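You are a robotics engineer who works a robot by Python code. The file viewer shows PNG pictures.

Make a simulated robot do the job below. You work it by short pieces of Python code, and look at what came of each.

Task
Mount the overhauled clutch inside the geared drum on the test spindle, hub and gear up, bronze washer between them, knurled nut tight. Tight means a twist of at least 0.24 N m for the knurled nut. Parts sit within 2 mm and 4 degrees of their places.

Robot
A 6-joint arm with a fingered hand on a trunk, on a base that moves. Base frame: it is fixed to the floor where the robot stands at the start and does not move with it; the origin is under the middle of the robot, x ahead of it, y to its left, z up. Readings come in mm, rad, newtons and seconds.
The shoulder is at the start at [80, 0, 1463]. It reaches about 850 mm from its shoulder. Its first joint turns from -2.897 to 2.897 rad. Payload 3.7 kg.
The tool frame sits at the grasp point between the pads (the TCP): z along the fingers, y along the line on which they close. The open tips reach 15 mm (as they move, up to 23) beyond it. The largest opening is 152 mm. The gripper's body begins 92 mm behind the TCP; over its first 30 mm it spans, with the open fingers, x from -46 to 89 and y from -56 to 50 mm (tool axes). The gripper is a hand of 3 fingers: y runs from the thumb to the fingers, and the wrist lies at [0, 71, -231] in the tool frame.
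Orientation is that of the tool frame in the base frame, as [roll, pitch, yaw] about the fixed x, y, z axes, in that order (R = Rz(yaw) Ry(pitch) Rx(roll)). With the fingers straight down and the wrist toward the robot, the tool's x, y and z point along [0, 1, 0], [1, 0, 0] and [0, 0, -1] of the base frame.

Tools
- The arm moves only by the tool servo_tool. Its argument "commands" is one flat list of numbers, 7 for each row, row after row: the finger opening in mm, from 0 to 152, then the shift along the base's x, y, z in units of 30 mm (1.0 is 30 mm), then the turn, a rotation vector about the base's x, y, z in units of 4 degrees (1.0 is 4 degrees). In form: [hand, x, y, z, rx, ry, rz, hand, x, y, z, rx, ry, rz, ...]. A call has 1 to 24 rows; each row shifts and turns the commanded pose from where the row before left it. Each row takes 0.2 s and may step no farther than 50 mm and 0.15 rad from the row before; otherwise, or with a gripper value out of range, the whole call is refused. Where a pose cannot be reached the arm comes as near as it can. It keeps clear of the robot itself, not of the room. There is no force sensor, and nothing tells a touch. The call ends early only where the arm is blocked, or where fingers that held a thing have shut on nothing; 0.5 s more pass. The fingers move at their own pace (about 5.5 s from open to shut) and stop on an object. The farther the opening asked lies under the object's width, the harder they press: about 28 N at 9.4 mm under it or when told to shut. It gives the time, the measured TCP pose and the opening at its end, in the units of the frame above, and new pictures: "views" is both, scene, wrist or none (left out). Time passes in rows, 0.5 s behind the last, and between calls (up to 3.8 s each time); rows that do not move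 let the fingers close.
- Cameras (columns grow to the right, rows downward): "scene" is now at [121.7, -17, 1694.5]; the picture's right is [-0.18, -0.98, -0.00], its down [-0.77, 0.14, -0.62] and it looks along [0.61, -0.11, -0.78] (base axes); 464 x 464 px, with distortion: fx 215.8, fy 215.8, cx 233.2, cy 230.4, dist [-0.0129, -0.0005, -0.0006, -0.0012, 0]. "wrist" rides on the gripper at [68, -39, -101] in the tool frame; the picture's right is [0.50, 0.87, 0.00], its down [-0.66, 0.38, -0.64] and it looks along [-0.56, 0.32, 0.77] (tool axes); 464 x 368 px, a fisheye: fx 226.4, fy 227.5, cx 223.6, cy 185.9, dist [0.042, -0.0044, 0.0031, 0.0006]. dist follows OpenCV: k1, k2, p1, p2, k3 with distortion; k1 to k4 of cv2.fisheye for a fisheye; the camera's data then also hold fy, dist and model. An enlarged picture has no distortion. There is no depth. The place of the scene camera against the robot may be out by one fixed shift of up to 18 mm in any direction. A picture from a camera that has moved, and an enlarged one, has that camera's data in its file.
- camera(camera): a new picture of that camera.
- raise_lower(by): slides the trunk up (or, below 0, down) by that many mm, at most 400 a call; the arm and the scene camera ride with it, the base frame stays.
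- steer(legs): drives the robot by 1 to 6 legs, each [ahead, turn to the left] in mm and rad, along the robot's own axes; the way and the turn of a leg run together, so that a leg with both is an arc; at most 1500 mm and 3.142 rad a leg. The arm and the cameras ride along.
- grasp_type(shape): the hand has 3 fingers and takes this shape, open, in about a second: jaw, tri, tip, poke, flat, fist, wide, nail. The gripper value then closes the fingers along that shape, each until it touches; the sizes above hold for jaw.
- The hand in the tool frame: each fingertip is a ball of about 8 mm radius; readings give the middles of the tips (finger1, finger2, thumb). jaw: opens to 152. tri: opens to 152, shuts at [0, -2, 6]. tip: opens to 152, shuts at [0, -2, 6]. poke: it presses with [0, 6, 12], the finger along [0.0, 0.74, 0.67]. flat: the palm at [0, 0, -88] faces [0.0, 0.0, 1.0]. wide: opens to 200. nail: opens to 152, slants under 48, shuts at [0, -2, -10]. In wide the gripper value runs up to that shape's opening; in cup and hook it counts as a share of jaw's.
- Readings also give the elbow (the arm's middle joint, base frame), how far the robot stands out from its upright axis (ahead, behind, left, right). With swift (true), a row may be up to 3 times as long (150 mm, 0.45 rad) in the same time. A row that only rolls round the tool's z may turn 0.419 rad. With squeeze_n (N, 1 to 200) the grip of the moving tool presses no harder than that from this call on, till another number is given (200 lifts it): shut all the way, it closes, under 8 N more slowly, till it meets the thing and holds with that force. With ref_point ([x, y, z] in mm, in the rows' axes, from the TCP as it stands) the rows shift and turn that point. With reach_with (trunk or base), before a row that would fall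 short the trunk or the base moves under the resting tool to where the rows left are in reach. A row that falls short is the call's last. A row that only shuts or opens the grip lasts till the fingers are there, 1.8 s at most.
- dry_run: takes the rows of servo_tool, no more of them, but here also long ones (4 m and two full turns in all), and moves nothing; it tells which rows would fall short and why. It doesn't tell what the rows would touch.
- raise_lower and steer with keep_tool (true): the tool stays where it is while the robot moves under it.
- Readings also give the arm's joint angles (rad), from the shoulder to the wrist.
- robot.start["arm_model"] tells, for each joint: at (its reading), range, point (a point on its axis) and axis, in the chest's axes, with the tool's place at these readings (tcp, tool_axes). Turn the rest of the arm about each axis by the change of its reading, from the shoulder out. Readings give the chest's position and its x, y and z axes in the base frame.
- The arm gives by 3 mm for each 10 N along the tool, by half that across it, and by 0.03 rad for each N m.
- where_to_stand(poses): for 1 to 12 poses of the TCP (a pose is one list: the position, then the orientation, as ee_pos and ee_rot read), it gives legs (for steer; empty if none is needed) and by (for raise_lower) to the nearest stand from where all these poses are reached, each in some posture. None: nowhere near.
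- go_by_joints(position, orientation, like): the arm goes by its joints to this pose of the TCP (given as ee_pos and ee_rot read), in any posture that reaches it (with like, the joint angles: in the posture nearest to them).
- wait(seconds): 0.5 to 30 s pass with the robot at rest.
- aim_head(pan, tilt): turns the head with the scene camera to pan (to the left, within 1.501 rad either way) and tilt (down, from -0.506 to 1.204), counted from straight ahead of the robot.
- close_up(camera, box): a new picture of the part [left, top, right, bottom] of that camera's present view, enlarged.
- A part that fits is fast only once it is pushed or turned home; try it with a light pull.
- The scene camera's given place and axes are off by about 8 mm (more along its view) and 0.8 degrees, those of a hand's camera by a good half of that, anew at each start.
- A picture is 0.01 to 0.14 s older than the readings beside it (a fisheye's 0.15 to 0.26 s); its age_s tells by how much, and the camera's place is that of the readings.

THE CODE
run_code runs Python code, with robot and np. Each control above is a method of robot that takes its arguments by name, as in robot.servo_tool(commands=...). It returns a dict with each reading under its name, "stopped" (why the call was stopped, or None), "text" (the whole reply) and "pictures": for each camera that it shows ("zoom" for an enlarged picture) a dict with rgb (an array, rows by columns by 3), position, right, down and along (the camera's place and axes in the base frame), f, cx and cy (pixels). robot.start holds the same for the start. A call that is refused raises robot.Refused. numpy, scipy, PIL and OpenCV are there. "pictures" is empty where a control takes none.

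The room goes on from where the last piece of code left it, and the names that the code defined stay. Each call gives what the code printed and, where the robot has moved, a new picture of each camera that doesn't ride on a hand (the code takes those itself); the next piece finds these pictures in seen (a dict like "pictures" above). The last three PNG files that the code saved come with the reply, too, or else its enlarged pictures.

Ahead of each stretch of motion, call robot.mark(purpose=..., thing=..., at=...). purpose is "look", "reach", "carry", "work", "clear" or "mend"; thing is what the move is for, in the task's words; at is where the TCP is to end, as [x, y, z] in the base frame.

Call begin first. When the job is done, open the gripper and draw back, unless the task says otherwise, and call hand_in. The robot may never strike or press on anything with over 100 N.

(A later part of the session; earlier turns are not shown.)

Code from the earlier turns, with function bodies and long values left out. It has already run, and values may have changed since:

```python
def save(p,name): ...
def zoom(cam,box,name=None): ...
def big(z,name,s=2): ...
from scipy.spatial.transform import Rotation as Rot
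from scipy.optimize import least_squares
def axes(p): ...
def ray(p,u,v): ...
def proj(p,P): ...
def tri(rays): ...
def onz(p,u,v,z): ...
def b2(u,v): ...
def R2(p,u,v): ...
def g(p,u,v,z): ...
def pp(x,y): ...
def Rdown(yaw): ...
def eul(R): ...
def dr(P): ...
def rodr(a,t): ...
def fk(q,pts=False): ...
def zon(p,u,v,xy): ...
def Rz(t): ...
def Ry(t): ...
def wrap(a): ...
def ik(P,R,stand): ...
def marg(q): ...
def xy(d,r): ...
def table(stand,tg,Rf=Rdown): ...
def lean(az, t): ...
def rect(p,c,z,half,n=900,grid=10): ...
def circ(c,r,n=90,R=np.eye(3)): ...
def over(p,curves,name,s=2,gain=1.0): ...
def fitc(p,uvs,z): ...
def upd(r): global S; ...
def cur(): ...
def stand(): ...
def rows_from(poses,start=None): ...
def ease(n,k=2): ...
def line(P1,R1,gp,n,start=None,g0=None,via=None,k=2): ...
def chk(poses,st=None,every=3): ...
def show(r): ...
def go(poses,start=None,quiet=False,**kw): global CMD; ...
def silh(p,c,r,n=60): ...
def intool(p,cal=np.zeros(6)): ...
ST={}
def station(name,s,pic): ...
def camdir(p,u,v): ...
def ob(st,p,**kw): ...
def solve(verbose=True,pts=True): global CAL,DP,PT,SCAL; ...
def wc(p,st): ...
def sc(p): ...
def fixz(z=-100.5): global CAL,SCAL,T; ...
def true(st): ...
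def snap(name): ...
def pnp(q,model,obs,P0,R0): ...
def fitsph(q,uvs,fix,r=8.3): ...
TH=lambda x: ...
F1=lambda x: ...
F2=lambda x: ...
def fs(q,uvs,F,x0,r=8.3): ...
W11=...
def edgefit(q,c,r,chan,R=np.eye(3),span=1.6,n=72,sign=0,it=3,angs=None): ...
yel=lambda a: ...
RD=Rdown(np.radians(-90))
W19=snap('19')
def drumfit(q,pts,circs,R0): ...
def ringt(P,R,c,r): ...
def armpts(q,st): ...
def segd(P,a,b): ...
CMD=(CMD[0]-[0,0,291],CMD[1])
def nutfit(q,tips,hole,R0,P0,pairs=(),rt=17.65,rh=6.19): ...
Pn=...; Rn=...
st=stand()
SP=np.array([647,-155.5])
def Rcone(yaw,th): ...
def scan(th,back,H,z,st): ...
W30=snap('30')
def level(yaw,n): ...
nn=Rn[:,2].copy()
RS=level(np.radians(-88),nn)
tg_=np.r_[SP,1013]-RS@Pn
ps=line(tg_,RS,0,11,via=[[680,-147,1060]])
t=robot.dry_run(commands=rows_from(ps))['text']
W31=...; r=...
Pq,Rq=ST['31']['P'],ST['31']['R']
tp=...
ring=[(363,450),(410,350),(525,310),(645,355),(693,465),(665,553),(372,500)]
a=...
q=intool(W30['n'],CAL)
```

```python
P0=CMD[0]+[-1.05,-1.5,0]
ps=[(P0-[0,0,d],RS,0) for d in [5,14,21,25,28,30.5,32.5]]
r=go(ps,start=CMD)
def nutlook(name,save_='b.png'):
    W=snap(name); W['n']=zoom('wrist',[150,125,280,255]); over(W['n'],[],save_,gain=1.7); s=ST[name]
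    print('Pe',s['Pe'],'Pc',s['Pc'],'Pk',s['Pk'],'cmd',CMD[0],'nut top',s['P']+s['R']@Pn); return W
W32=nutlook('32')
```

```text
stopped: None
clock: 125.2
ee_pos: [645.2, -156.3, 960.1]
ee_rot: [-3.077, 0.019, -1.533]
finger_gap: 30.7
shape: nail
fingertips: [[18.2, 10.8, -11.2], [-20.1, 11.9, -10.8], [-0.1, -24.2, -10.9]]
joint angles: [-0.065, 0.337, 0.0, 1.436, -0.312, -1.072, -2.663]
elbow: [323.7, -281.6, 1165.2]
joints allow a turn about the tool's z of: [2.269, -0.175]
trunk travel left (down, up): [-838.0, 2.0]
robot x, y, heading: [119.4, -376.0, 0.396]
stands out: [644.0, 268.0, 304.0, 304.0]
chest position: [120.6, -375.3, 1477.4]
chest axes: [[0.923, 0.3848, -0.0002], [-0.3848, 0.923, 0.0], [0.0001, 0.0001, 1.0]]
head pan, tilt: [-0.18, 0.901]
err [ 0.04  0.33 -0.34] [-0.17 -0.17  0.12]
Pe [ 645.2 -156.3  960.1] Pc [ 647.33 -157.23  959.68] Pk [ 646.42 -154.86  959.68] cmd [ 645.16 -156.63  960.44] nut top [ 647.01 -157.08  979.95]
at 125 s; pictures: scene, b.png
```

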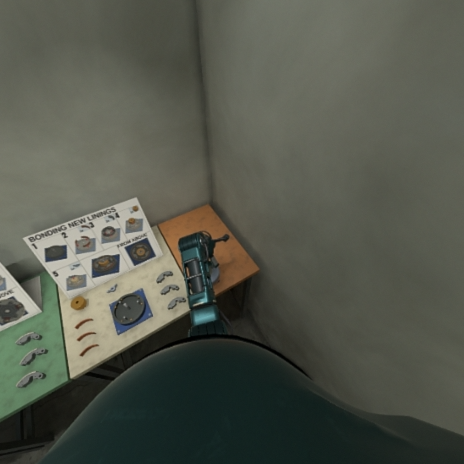

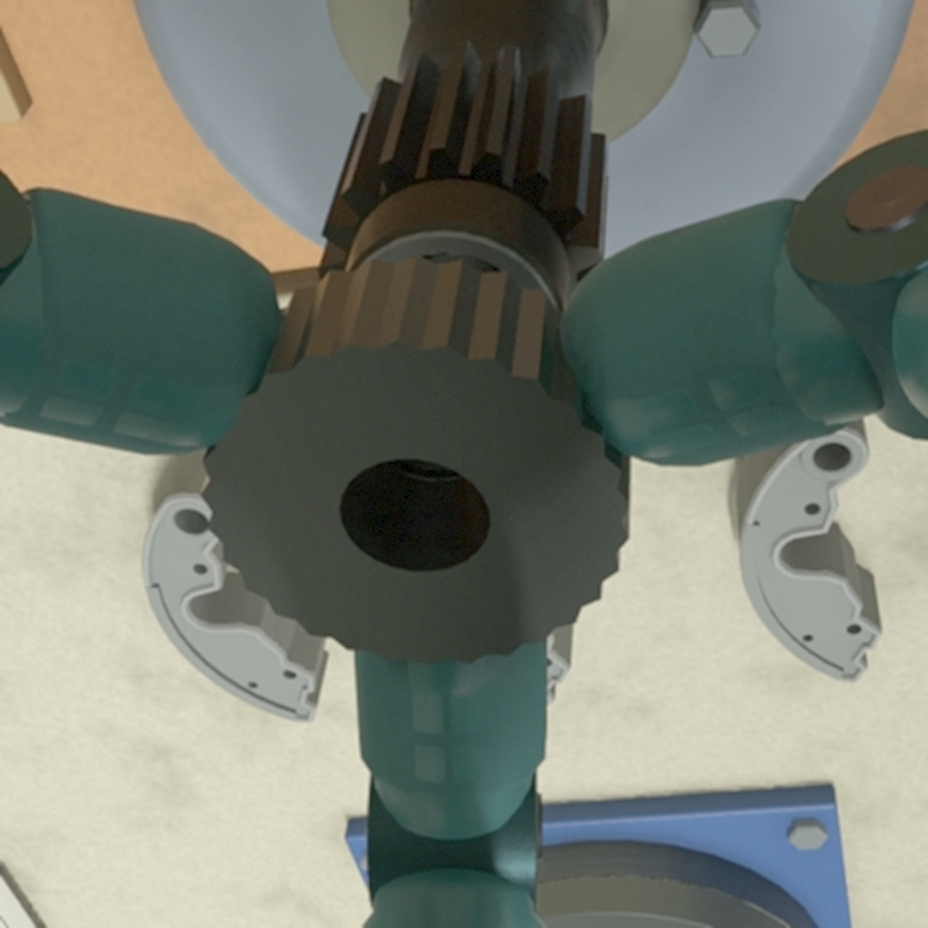

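```python
NC=CMD[0]+RS@Pn   # commanded place of the nut's top
r=go([(CMD[0]-[0,0,3],RS,0)],start=CMD,quiet=True); print(r['chest axes'],r['finger_gap']); W33=nutlook('33')
```

```text
err [ 0.84  0.13 -1.44] [-0.17 -0.17  0.12]
[[0.923, 0.3847, -0.0001], [-0.3847, 0.923, 0.0001], [0.0001, -0.0001, 1.0]] 30.7
Pe [ 646.  -156.5  956. ] Pc [ 647.08 -156.6   955.78] Pk [ 645.97 -155.13  955.73] cmd [ 645.16 -156.63  957.44] nut top [ 647.3  -156.88  975.95]
at 126 s; pictures: scene, b.png
```

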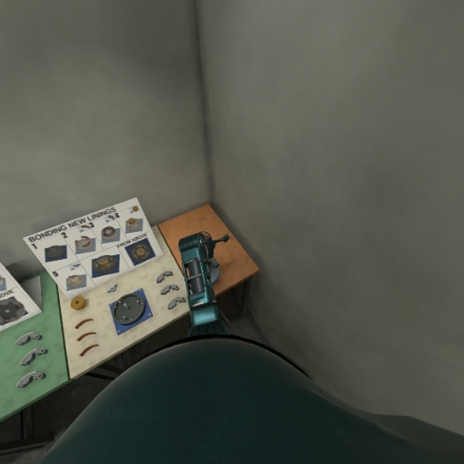

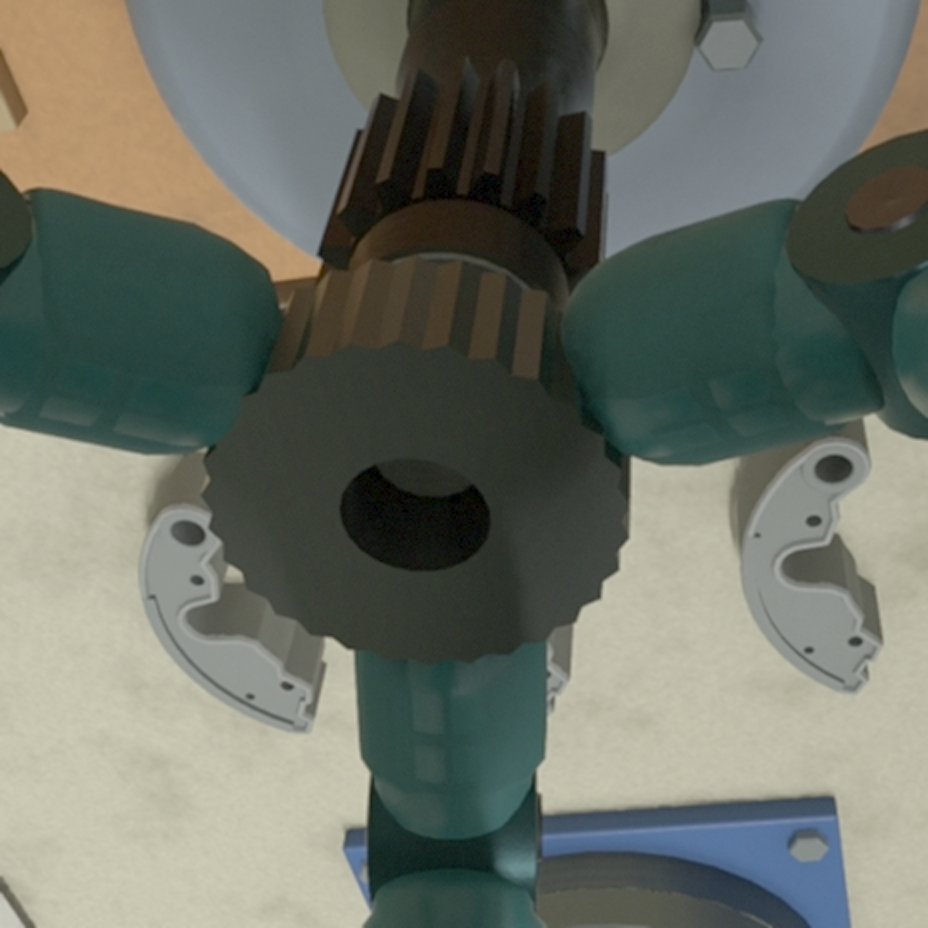

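```python
def tipdepth(W,uv,Pn,nn):
    q=intool(W['n'],CAL); o,d=R2(q,*uv); hs=np.linspace(-3,14,341); rr=[]
    for h in hs:
        c=Pn-h*nn; p=o+d*((c-o)@nn)/(d@nn); rr.append((p-c)@(d-nn*(d@nn))/np.linalg.norm(d-nn*(d@nn)))
    return np.interp(5.0,rr,hs)
print(tipdepth(W33,(432,497),Pn,nn))
r=go([(CMD[0]-[0,0,2.5],RS,0),(CMD[0]-[0,0,4.5],RS,0)],start=CMD,quiet=True); print(r['chest axes'],r['finger_gap']); W34=nutlook('34')
```

```text
8.101864113178578
err [1.74 0.03 1.36] [-0.11 -0.28  0.12]
[[0.9231, 0.3846, 0.0002], [-0.3846, 0.9231, 0.0004], [0.0, -0.0005, 1.0]] 31.0
Pe [ 646.9 -156.6  954.3] Pc [ 647.2  -157.86  955.04] Pk [ 645.54 -156.51  954.05] cmd [ 645.16 -156.63  952.94] nut top [ 647.74 -157.58  974.73]
at 127 s; pictures: scene, b.png
```

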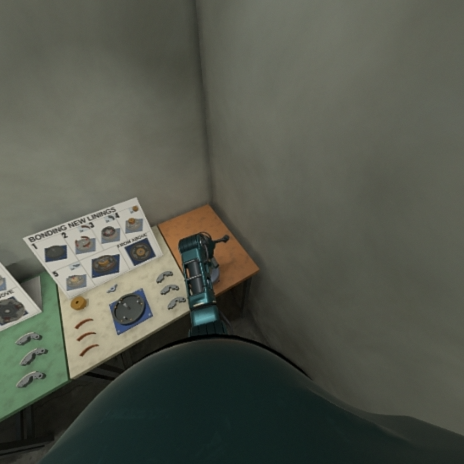

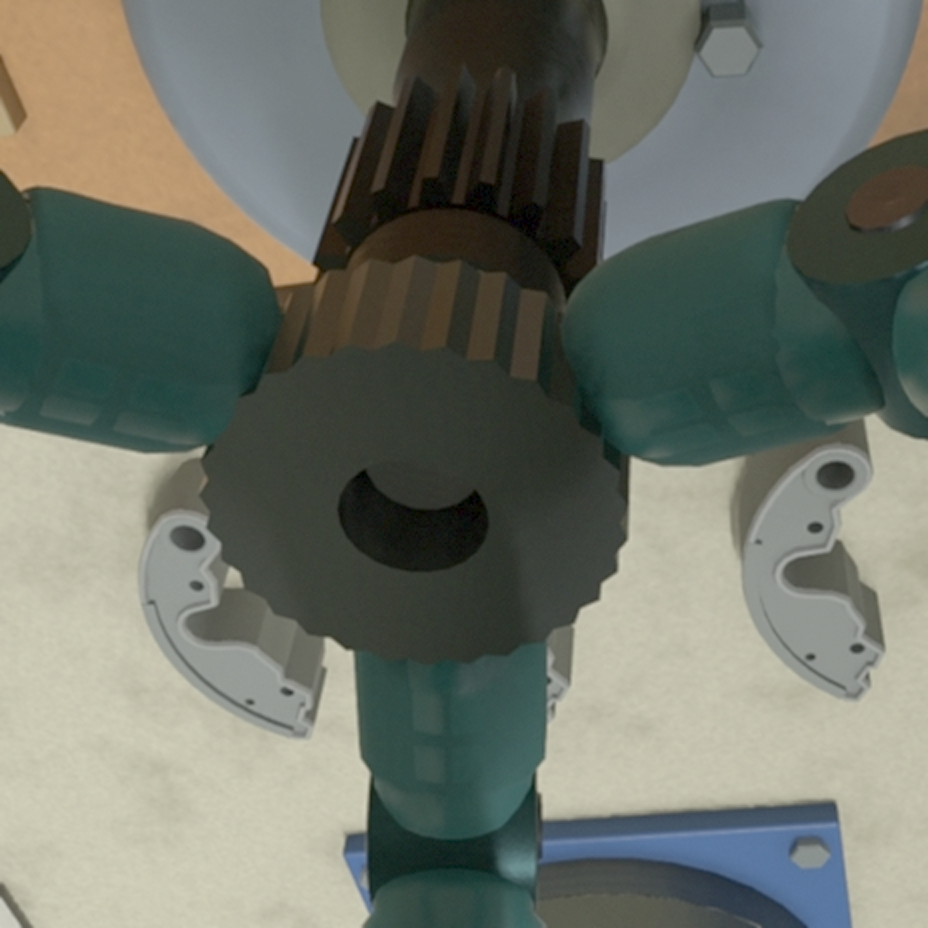

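```python
print(tipdepth(W34,(428,510),Pn,nn))
NC=CMD[0]+RS@Pn+[0,-0.4,0]
def stroke(R0,ang,n,C0,dz,Pt,gp,k=1):
    out=[]
    for s in ease(n,k):
        R=Rz(np.radians(ang*s))@R0; out.append((C0+[0,0,dz*s]-R@Pt,R,gp))
    return out
ps=stroke(RS,-84,11,NC,-0.4,Pn,0); chk(ps)
t=robot.dry_run(commands=rows_from(ps,CMD))['text']; print(t)
if 'would fall short' not in t:
    robot.mark(purpose='work',thing='knurled nut',at=[647,-156,954])
    r=go(ps,start=CMD); W35=nutlook('35')
```

```text
6.3644793731021405
0 [ 645.19 -156.95  952.92] [-0.08  0.34  1.4  -0.39 -1.08 -2.53] 0.47 509
3 [ 645.45 -156.68  952.8 ] [-0.14  0.42  1.27 -0.65 -1.29 -2.05] 0.72 529
6 [ 645.79 -156.54  952.68] [-0.17  0.55  1.06 -0.76 -1.52 -1.65] 0.49 557
9 [ 646.16 -156.55  952.57] [-0.17  0.71  0.74 -0.72 -1.7  -1.24] 0.31 588
10 [ 646.24 -156.57  952.54] [-0.16  0.76  0.65 -0.7  -1.72 -1.14] 0.29 595
every row is in reach
fingertips at the last pose, as now bent (base frame): [[626.0, -147.0, 962.0], [665.0, -140.0, 963.0], [650.0, -179.0, 964.0]]
stopped: None
clock: 129.4
ee_pos: [645.3, -155.5, 952.5]
ee_rot: [-3.078, 0.022, -3.01]
finger_gap: 32.0
shape: nail
fingertips: [[19.3, 10.8, -12.1], [-20.1, 11.9, -10.8], [-0.1, -24.2, -10.9]]
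joint angles: [-0.166, 0.764, 0.0, 0.644, -0.7, -1.723, -1.133]
elbow: [414.8, -206.8, 1255.6]
joints allow a turn about the tool's z of: [0.175, -1.745]
trunk travel left (down, up): [-838.0, 2.0]
robot x, y, heading: [119.4, -376.0, 0.396]
stands out: [647.0, 268.0, 304.0, 304.0]
chest position: [120.7, -376.4, 1476.9]
chest axes: [[0.923, 0.3849, 0.0003], [-0.3849, 0.923, -0.0004], [-0.0004, 0.0003, 1.0]]
head pan, tilt: [-0.18, 0.901]
err [-0.94  1.07 -0.04] [-0.11 -0.01 -0.5 ]
Pe [ 645.3 -155.5  952.5] Pc [ 645.86 -155.26  953.08] Pk [ 646.22 -156.61  952.66] cmd [ 646.24 -156.57  952.54] nut top [ 645.26 -156.17  972.85]
at 129 s; pictures: scene, b.png
```

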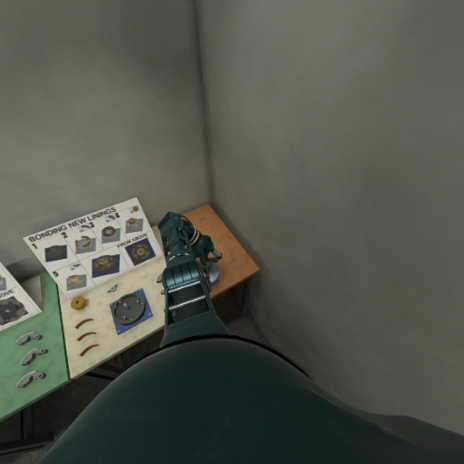

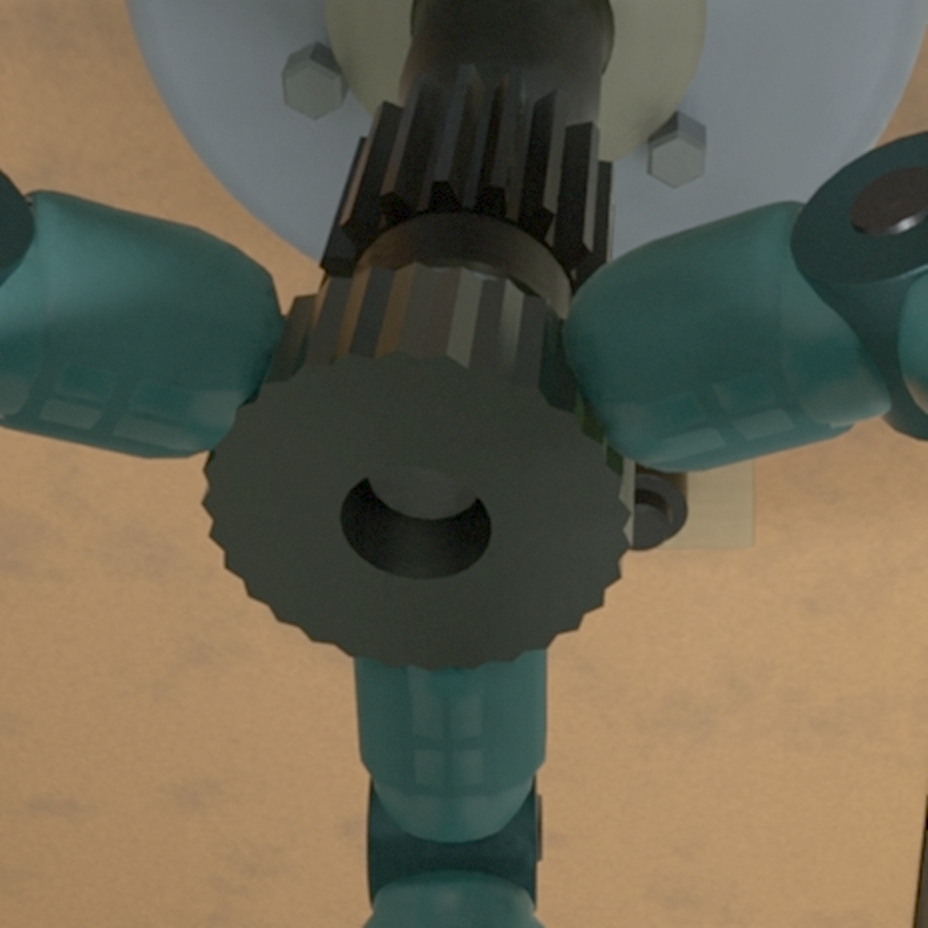

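```python
AX=np.array([646.1,-156.4]); GC=np.array([0,0,-10.5]); TH_=8
def cpose(yaw,z,gp,th=None):
    R=Rcone(np.radians(yaw),TH_ if th is None else th); return (np.r_[AX,z]-R@GC,R,gp)
Pe_,Re_,_=cpose(-83,968.1,45)
ps=[(CMD[0],CMD[1],45)]+line(Pe_,Re_,45,12,start=CMD,k=1)
fw=[cpose(-83-322*s,968.1-1.5*s,0) for s in np.linspace(0,1,24)[1:]]; chk(fw,every=2)
print(robot.dry_run(commands=rows_from([ps[-1]]+fw,CMD))['text'])
r=go(ps,start=CMD); W36=nutlook('36')
```

```text
0 [ 644.65 -156.22  957.64] [-0.04  0.49  1.23 -0.3  -1.24 -2.55] 0.45 536
2 [ 644.9  -155.56  957.51] [-0.07  0.54  1.14 -0.49 -1.41 -2.05] 0.6 547
4 [ 645.44 -155.1   957.38] [-0.08  0.61  1.   -0.56 -1.61 -1.59] 0.39 564
6 [ 646.13 -154.94  957.25] [-0.07  0.7   0.84 -0.5  -1.8  -1.14] 0.21 580
8 [ 646.81 -155.12  957.12] [-0.05  0.78  0.68 -0.33 -1.91 -0.66] 0.09 592
10 [ 647.33 -155.6   956.98] [-0.01  0.83  0.57 -0.09 -1.95 -0.18] 0.05 599
12 [ 647.56 -156.27  956.85] [ 0.02  0.83  0.59  0.16 -1.95  0.3 ] 0.06 598
14 [ 647.45 -156.97  956.72] [ 0.05  0.76  0.72  0.39 -1.89  0.79] 0.12 590
16 [ 647.02 -157.54  956.59] [ 0.07  0.68  0.88  0.53 -1.75  1.26] 0.26 576
18 [ 646.38 -157.83  956.46] [ 0.08  0.59  1.04  0.55 -1.56  1.71] 0.45 560
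20 [ 645.67 -157.8   956.33] [ 0.06  0.53  1.16  0.45 -1.36  2.18] 0.65 544
22 [ 645.07 -157.43  956.2 ] [ 0.03  0.48  1.23  0.23 -1.21  2.69] 0.31 534
every row is in reach
fingertips at the last pose, as now bent (base frame): [[653.0, -176.0, 968.0], [624.0, -150.0, 967.0], [664.0, -139.0, 962.0]]
stopped: None
clock: 133.3
ee_pos: [645.6, -156.3, 958.7]
ee_rot: [3.004, -0.005, -1.443]
finger_gap: 47.6
shape: nail
fingertips: [[26.7, 14.7, -9.7], [-27.0, 15.2, -10.3], [0.0, -30.9, -9.9]]
joint angles: [-0.026, 0.482, 0.0, 1.243, -0.169, -1.189, -2.829]
elbow: [366.6, -267.5, 1190.4]
joints allow a turn about the tool's z of: [1.396, 0.0]
trunk travel left (down, up): [-838.0, 2.0]
robot x, y, heading: [119.4, -376.0, 0.396]
stands out: [657.0, 268.0, 304.0, 304.0]
chest position: [120.9, -376.9, 1476.9]
chest axes: [[0.923, 0.3848, -0.0001], [-0.3848, 0.923, 0.0001], [0.0001, -0.0001, 1.0]]
head pan, tilt: [-0.18, 0.901]
err [0.95 0.28 1.  ] [-0.27 -0.15  0.32]
Pe [ 645.6 -156.3  958.7] Pc [ 647.86 -156.74  957.46] Pk [ 646.64 -156.34  958.31] cmd [ 644.65 -156.58  957.7 ] nut top [ 651.43 -155.8   977.59]
at 133 s; pictures: scene, b.png
```

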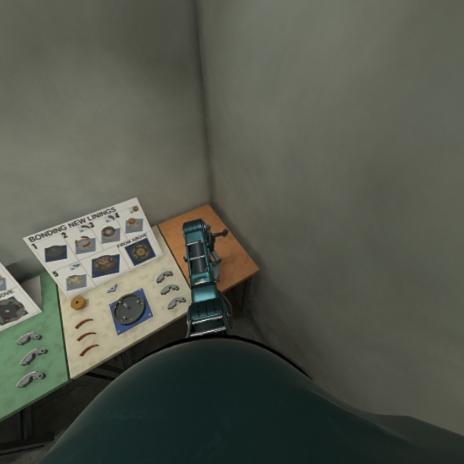

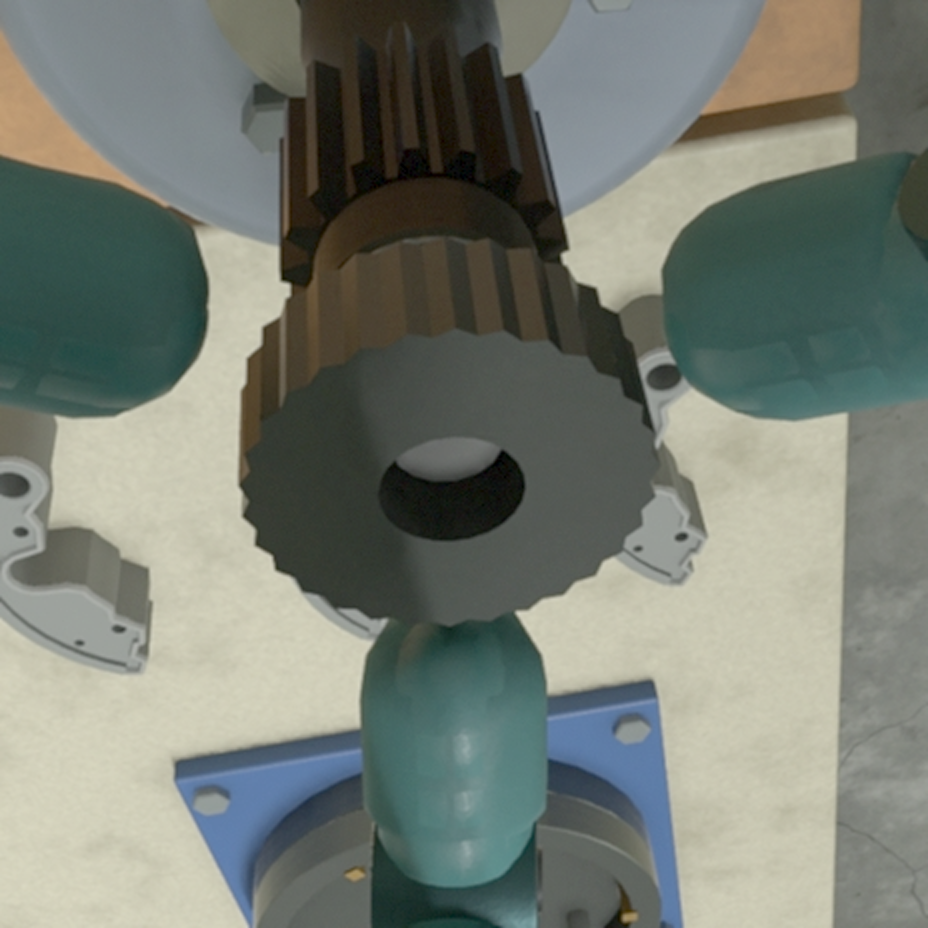

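```python
def nutpose(W,name,tips,hole,tipedge=None):
    s=ST[name]; n=s['R'].T@[0,0,1.]; q=intool(W['n'],CAL); rt=[R2(q,*u) for u in tips]; rh=[R2(q,*u) for u in hole]
    def f(c):
        hit=lambda o,d:o+d*((c-o)@n)/(d@n)
        return [np.linalg.norm(hit(*a)-c)-17.65 for a in rt]+[np.linalg.norm(hit(*a)-c)-6.19 for a in rh]
    r=least_squares(f,[0,0,-15.]); c=r.x
    print('top in tool',c,'res',np.abs(r.fun).max(),'world',s['P']+s['R']@c,'from grip centre',s['R']@(c-GC))
    if tipedge: print('tip depth',tipdepth(W,tipedge,c,n))
    return c,n
nutpose(W36,'36',[(240,484),(248,449),(266,417),(293,388),(327,364),(367,346),(411,334),(457,329),(502,331),(545,340),(584,356),(617,380),(641,406),(656,438),(660,468),(654,500),(640,530),(617,556),(586,579),(551,597),(513,611),(473,620),(432,624),(392,622),(354,613),(318,597),(288,575),(263,549),(245,517)],[(378,495),(455,437),(526,483),(448,540)],(446,481))
```

```text
top in tool [  0.23   1.23 -15.25] res 0.29869925808362296 world [ 647.63 -156.58  973.35] from grip centre [-0.53 -0.29  4.87]
tip depth 6.016788788593447
at 133 s; pictures: none, as the robot has not moved
```

```python
AX=AX+[-0.5,0]; ZG=967.6
def power(z,y0=-83,ang=322,n=24,sq=18,swift=True):
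    r=go([cpose(y0,z,0)],start=CMD,quiet=True,squeeze_n=sq) if np.linalg.norm(cpose(y0,z,0)[0]-CMD[0])<1e-6 else go([cpose(y0,z,44),cpose(y0,z,0)],start=CMD,quiet=True,squeeze_n=sq)
    print('grip',r['finger_gap'],r['clock'])
    if not(27<r['finger_gap']<35) or r['stopped']: return r
    fw=[cpose(y0-ang*s,z-1.75*ang/360*s,0) for s in ease(n,1)]
    return go(fw,start=CMD,swift=swift)
r=power(ZG); W37=nutlook('37')
```

```text
err [ 0.85  1.38 -1.3 ] [-0.27 -0.15  0.21]
grip 31.8 134.8
stopped: None
clock: 140.0
ee_pos: [644.7, -157.5, 954.0]
ee_rot: [3.006, 0.01, -0.79]
finger_gap: 31.4
shape: nail
fingertips: [[19.8, 11.0, -10.4], [-19.4, 12.2, -10.7], [-0.6, -23.7, -10.9]]
joint angles: [0.035, 0.483, 0.0, 1.227, 0.243, -1.201, 2.695]
elbow: [369.7, -278.0, 1192.6]
joints allow a turn about the tool's z of: [0.175, -1.222]
trunk travel left (down, up): [-838.0, 2.0]
robot x, y, heading: [119.4, -376.1, 0.396]
stands out: [673.0, 268.0, 304.0, 304.0]
chest position: [121.3, -377.4, 1477.0]
chest axes: [[0.9231, 0.3846, -0.0002], [-0.3846, 0.9231, 0.0006], [0.0004, -0.0004, 1.0]]
head pan, tilt: [-0.18, 0.901]
err [ 0.13 -0.07 -1.64] [ 0.57  0.24 -0.26]
Pe [ 644.7 -157.5  954. ] Pc [ 645.98 -156.53  954.53] Pk [ 645.49 -157.72  954.65] cmd [ 644.57 -157.43  955.64] nut top [ 648.78 -153.81  973.79]
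at 140 s; pictures: scene, b.png
```

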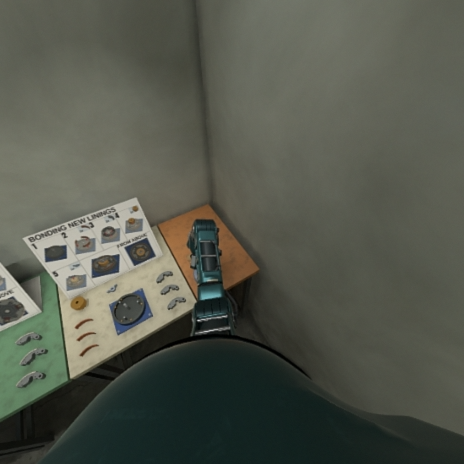

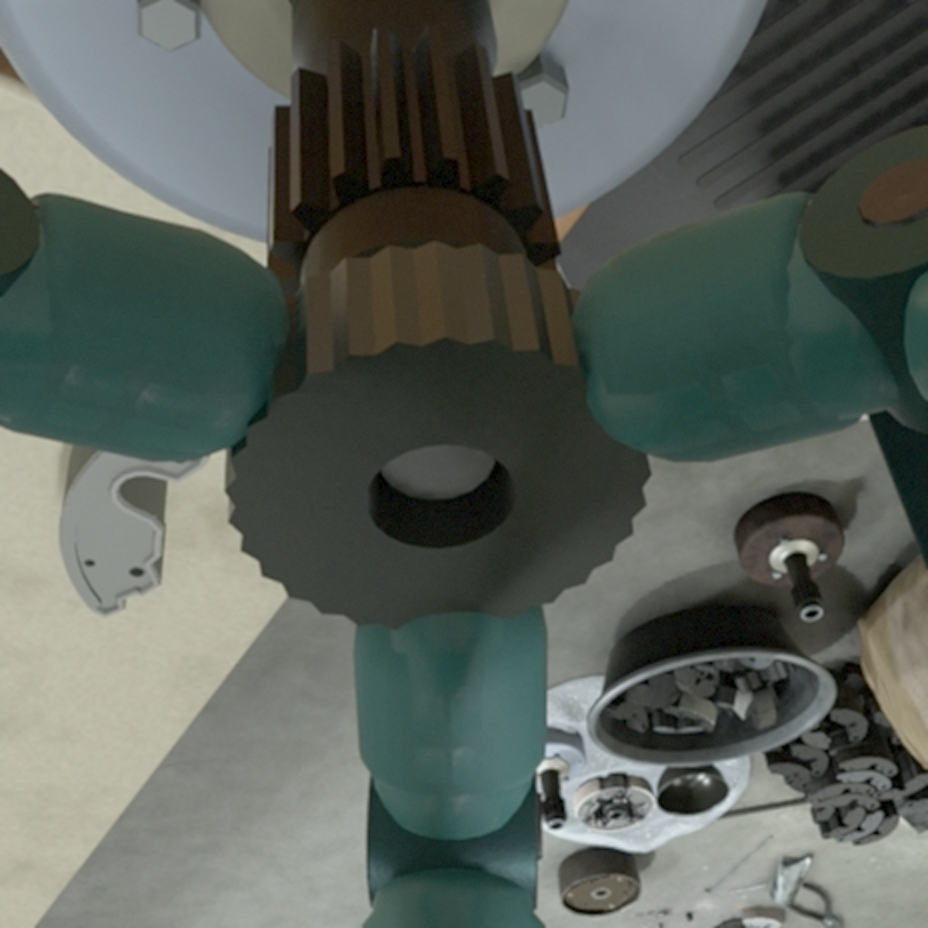

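```python
nutpose(W37,'37',[(226,489),(233,455),(313,373),(354,356),(399,343),(446,338),(492,341),(536,350),(576,366),(650,478),(646,510),(632,539),(610,564),(580,587),(545,604),(341,619),(305,602),(274,580),(249,553),(232,523)],[(368,502),(445,444),(516,490),(438,547)],(436,500))
```

```text
top in tool [  0.17   0.37 -16.69] res 0.28482303790550745 world [ 646.92 -155.92  970.85] from grip centre [0.5  0.17 6.18]
tip depth 4.5292120757868695
at 140 s; pictures: none, as the robot has not moved
```

```python
def back(z1,y1=-83,n=18):
    global YAW
    z0=(CMD[0]+CMD[1]@GC)[2]
    ps=[(CMD[0],CMD[1],46)]+[cpose(YAW+(y1-YAW)*s,z0+(z1-z0)*s,46) for s in ease(n,1)]
    r=go(ps,start=CMD,swift=True,quiet=True); YAW=y1; print('open',r['finger_gap'],r['clock']); return r
YAW=-405; ZG=966.4
r=back(ZG); W38=nutlook('38','a.png')
if not r['stopped']:
    r=power(ZG); YAW=-405; W39=nutlook('39')
```

```text
err [ 0.25  2.38 -0.5 ] [-0.17 -0.02  0.15]
open 48.2 145.0
Pe [ 644.4 -154.2  955.5] Pc [ 646.5  -155.21  954.75] Pk [ 646.09 -155.8   955.6 ] cmd [ 644.15 -156.58  956.  ] nut top [ 650.16 -154.04  974.63]
err [ 1.75  1.08 -2.5 ] [-0.04 -0.12 -0.14]
grip 32.2 146.4
stopped: None
clock: 151.7
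ee_pos: [644.0, -157.7, 952.6]
ee_rot: [3.005, 0.005, -0.787]
finger_gap: 31.5
shape: nail
fingertips: [[19.5, 12.3, -11.1], [-19.1, 11.3, -10.9], [0.5, -23.7, -10.7]]
joint angles: [0.031, 0.483, 0.0, 1.218, 0.239, -1.192, 2.691]
elbow: [370.4, -277.2, 1190.7]
joints allow a turn about the tool's z of: [0.175, -1.222]
trunk travel left (down, up): [-838.0, 2.0]
robot x, y, heading: [119.4, -376.1, 0.396]
stands out: [673.0, 268.0, 304.0, 304.0]
chest position: [119.4, -377.3, 1477.1]
chest axes: [[0.9229, 0.3849, 0.0007], [-0.3849, 0.9229, 0.0001], [-0.0006, -0.0004, 1.0]]
head pan, tilt: [-0.18, 0.901]
err [-0.57 -0.27 -1.84] [ 0.33  0.08 -0.09]
Pe [ 644.  -157.7  952.6] Pc [ 646.17 -156.41  951.61] Pk [ 643.84 -156.82  952.81] cmd [ 644.57 -157.43  954.44] nut top [ 648.46 -153.76  971.62]
at 152 s; pictures: scene, a.png, b.png
```

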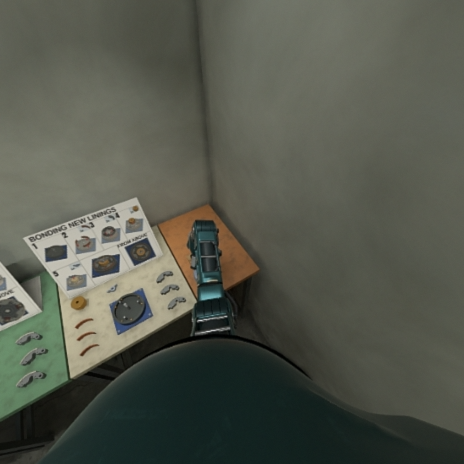

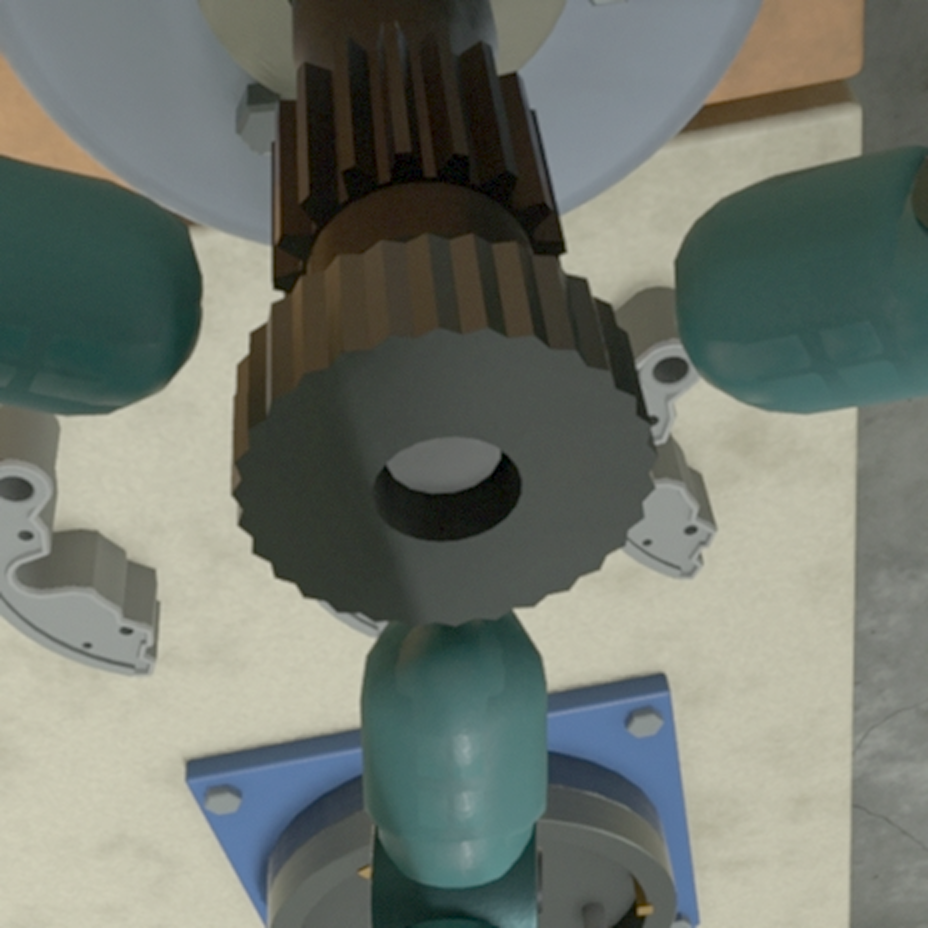

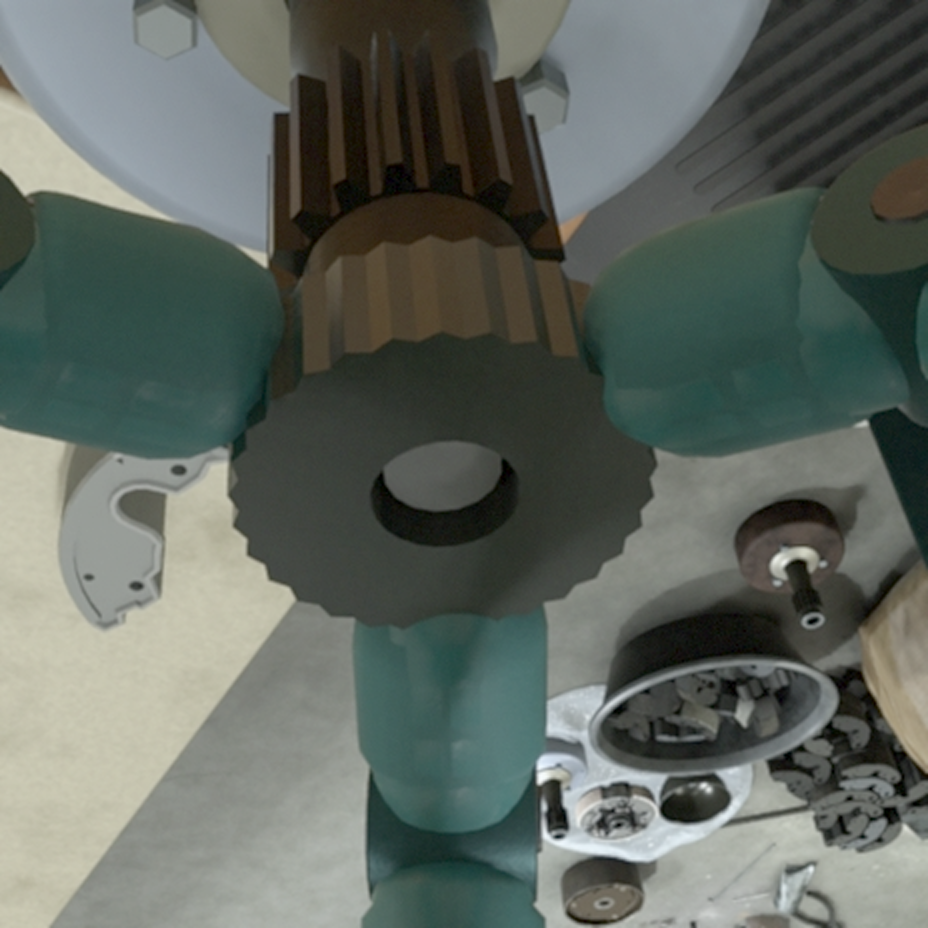

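```python
c,n=nutpose(W39,'39',[(229,494),(234,461),(306,375),(346,355),(392,341),(439,334),(486,335),(531,342),(572,357),(657,464),(655,496),(643,526),(624,552),(596,576),(562,596),(524,611),(321,608),(288,589),(266,565),(246,546),(233,525)][:15]+[(233,525)],[(371,500),(448,440),(520,486),(441,546)],(440,512))
q=intool(W39['n'],CAL)
def depth_on(q,uv,c,n,rad):
    o,d=R2(q,*uv); hs=np.linspace(5,45,401); rr=np.array([np.linalg.norm(o+d*((c-h*n-o)@n)/(d@n)-(c-h*n)) for h in hs]); i=np.argmin(rr); return np.interp(-rad,-rr[:i+1],hs[:i+1])
print('knurl bottom',depth_on(q,(432,236),c,n,17.65),'gear top',depth_on(q,(415,193),c,n,10.9))
q=wc(W19['d'],'19'); print('gear top below drum top',depth_on(q,(412,602),PT['dtop'],np.array([0,0,1.]),10.9))
```

```text
top in tool [  1.26   0.12 -17.6 ] res 0.2745712526820867 world [ 647.64 -156.4   969.56] from grip centre [ 1.51 -0.31  7.05]
tip depth 2.9069430343448834
knurl bottom 12.108082656664694 gear top 27.77573866685857
gear top below drum top 9.37965806984296
at 152 s; pictures: none, as the robot has not moved
```

```python
ZG=965.2
r=back(ZG)
def turn(ang,n,dz=None,gp=0,**kw):
    global YAW
    z0=(CMD[0]+CMD[1]@GC)[2]; dz=-1.75*ang/360 if dz is None else dz
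    r=go([cpose(YAW-ang*s,z0+dz*s,gp) for s in ease(n,1)],start=CMD,quiet=True,**kw); YAW-=ang; print('yaw',YAW,'gap',r['finger_gap'],r['joint angles'],r['clock']); return r
if not r['stopped']:
    r=go([cpose(YAW,ZG,0)],start=CMD,quiet=True,squeeze_n=20); print(r['finger_gap']); W40=nutlook('40','a.png')
    r=turn(135,17); W41=nutlook('41')
```

```text
err [ 1.45  1.28 -2.1 ] [-0.11 -0.02  0.26]
open 48.0 156.9
err [ 0.85  1.48 -2.4 ] [-0.13  0.1   0.15]
31.7
Pe [ 645.  -155.1  952.4] Pc [ 645.   -155.92  952.2 ] Pk [ 645.42 -155.97  953.03] cmd [ 644.15 -156.58  954.8 ] nut top [ 649.78 -154.84  971.79]
err [ 2.8   0.55 -2.65] [-0.2  -0.06 -0.14]
yaw -218 gap 30.9 [-0.04, 0.824, 0.0, 0.571, -0.26, -1.892, -0.489] 162.7
Pe [ 649.3 -154.7  951.5] Pc [ 647.86 -154.03  952.88] Pk [ 648.82 -154.46  953.2 ] cmd [ 646.5  -155.25  954.15] nut top [ 645.61 -158.07  971.7 ]
at 163 s; pictures: scene, a.png, b.png
```

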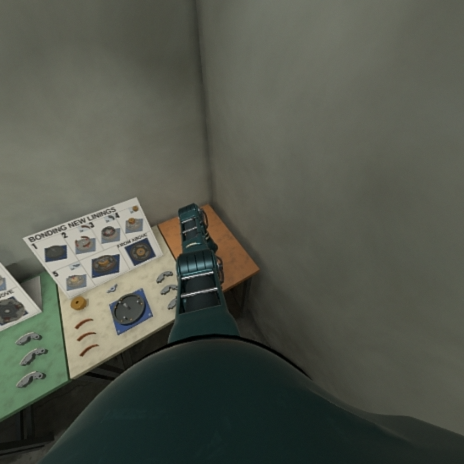

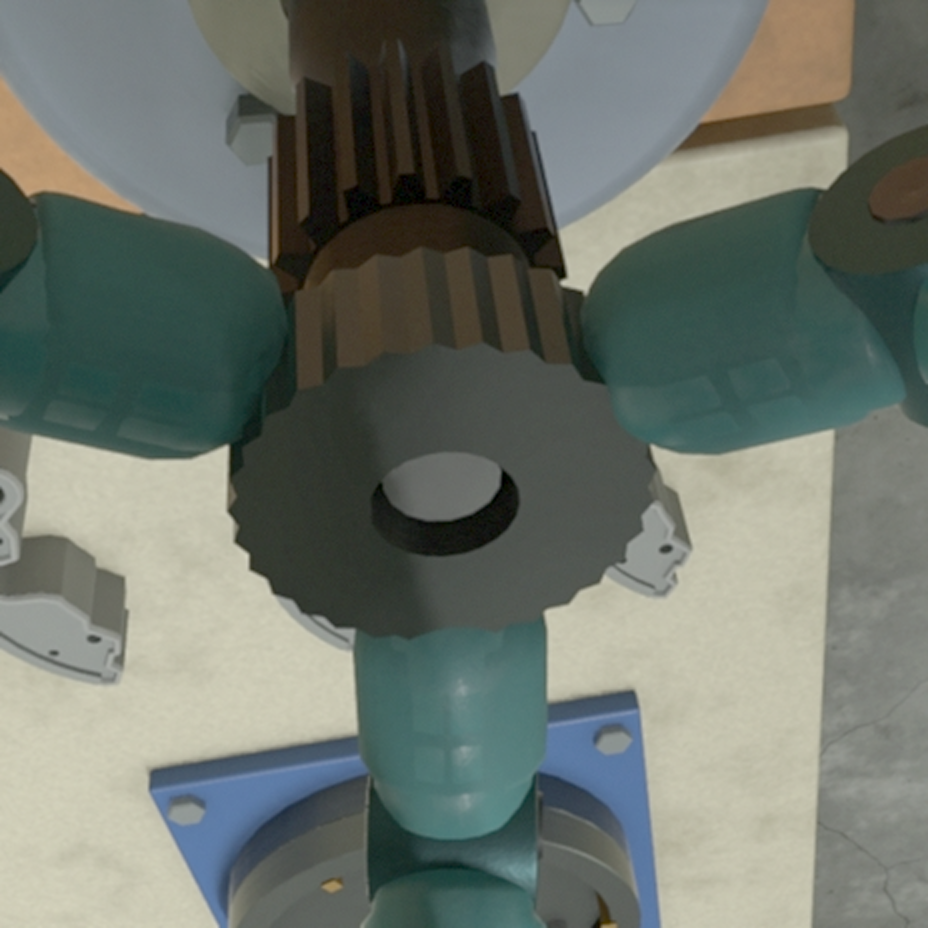

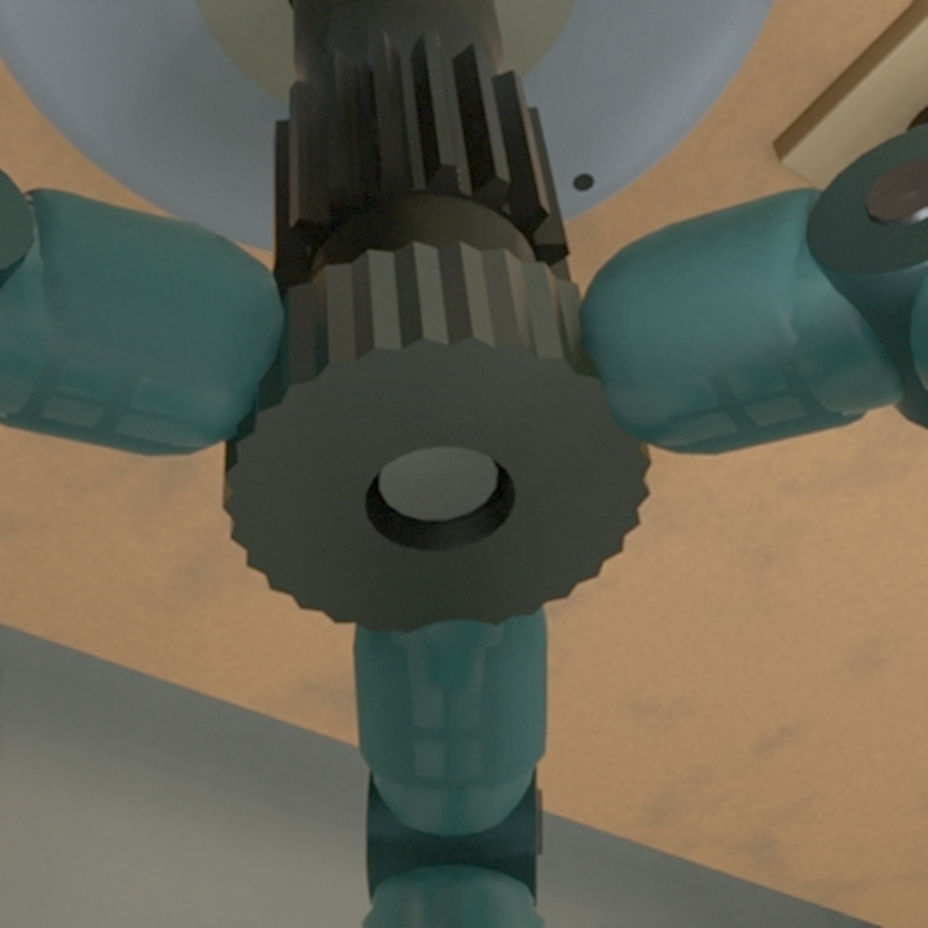

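```python
r=turn(70,9); W42=nutlook('42')
```

```text
err [ 0.71  0.55 -1.61] [-0.17  0.42 -0.09]
yaw -288 gap 30.9 [0.047, 0.798, 0.0, 0.623, 0.346, -1.868, 0.691] 165.0
Pe [ 647.7 -156.3  952.2] Pc [ 649.47 -156.01  951.19] Pk [ 648.52 -155.88  951.29] cmd [ 646.99 -156.85  953.81] nut top [ 644.15 -154.64  971.22]
at 165 s; pictures: scene, b.png
```

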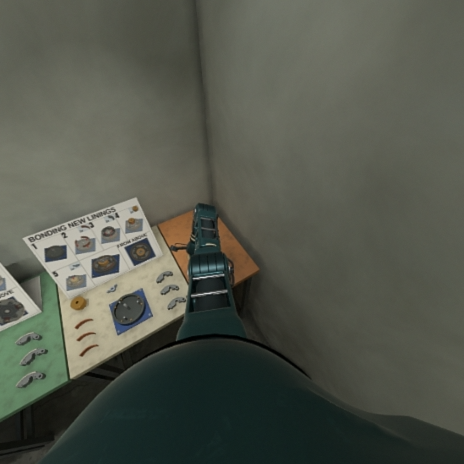

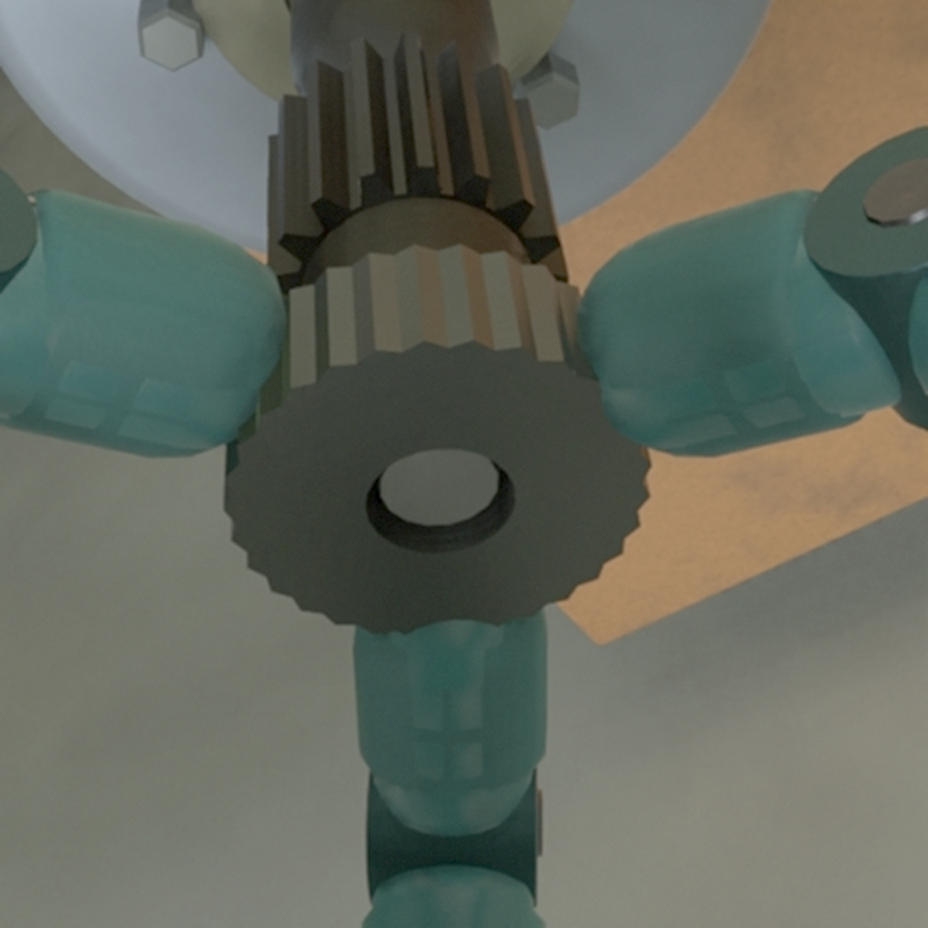

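```python
r=turn(60,8); W43=nutlook('43')
```

```text
err [ 0.6  -0.77 -2.11] [ 0.03  0.12 -0.2 ]
yaw -348 gap 30.5 [0.079, 0.6, 0.0, 1.005, 0.557, -1.543, 1.684] 167.1
Pe [ 646.5 -158.6  951.4] Pc [ 647.2  -156.72  951.74] Pk [ 645.71 -157.03  950.23] cmd [ 645.9  -157.83  953.51] nut top [ 645.89 -152.99  971.07]
at 167 s; pictures: scene, b.png
```

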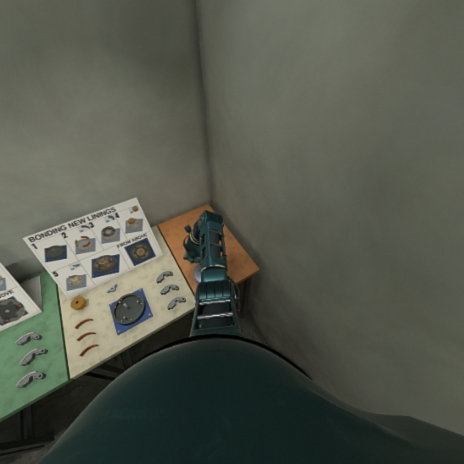

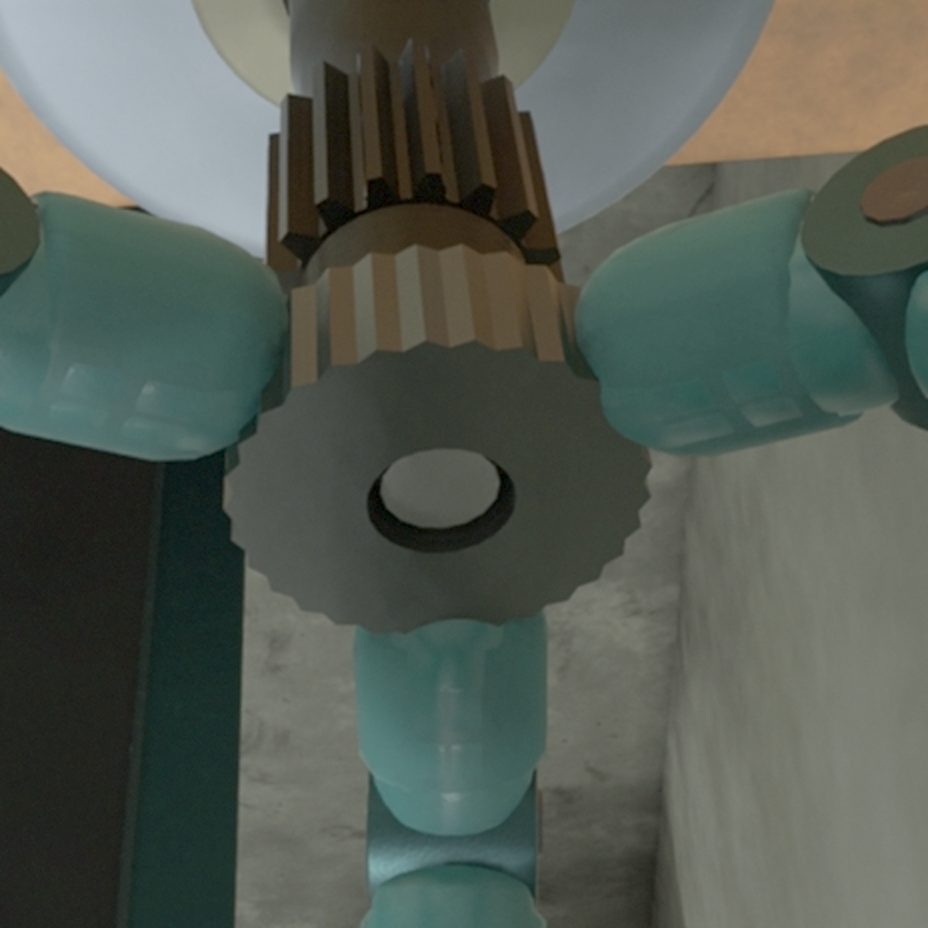

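```python
r=turn(62,8); W44=nutlook('44')
```

```text
err [ 1.72  1.14 -1.71] [ 0.06  0.2  -0.02]
yaw -410 gap 30.1 [0.024, 0.48, 0.0, 1.22, 0.188, -1.175, 2.789] 169.2
Pe [ 646.2 -156.2  951.5] Pc [ 646.34 -157.1   950.29] Pk [ 644.05 -156.17  950.3 ] cmd [ 644.48 -157.34  953.21] nut top [ 649.98 -153.57  970.39]
at 169 s; pictures: scene, b.png
```

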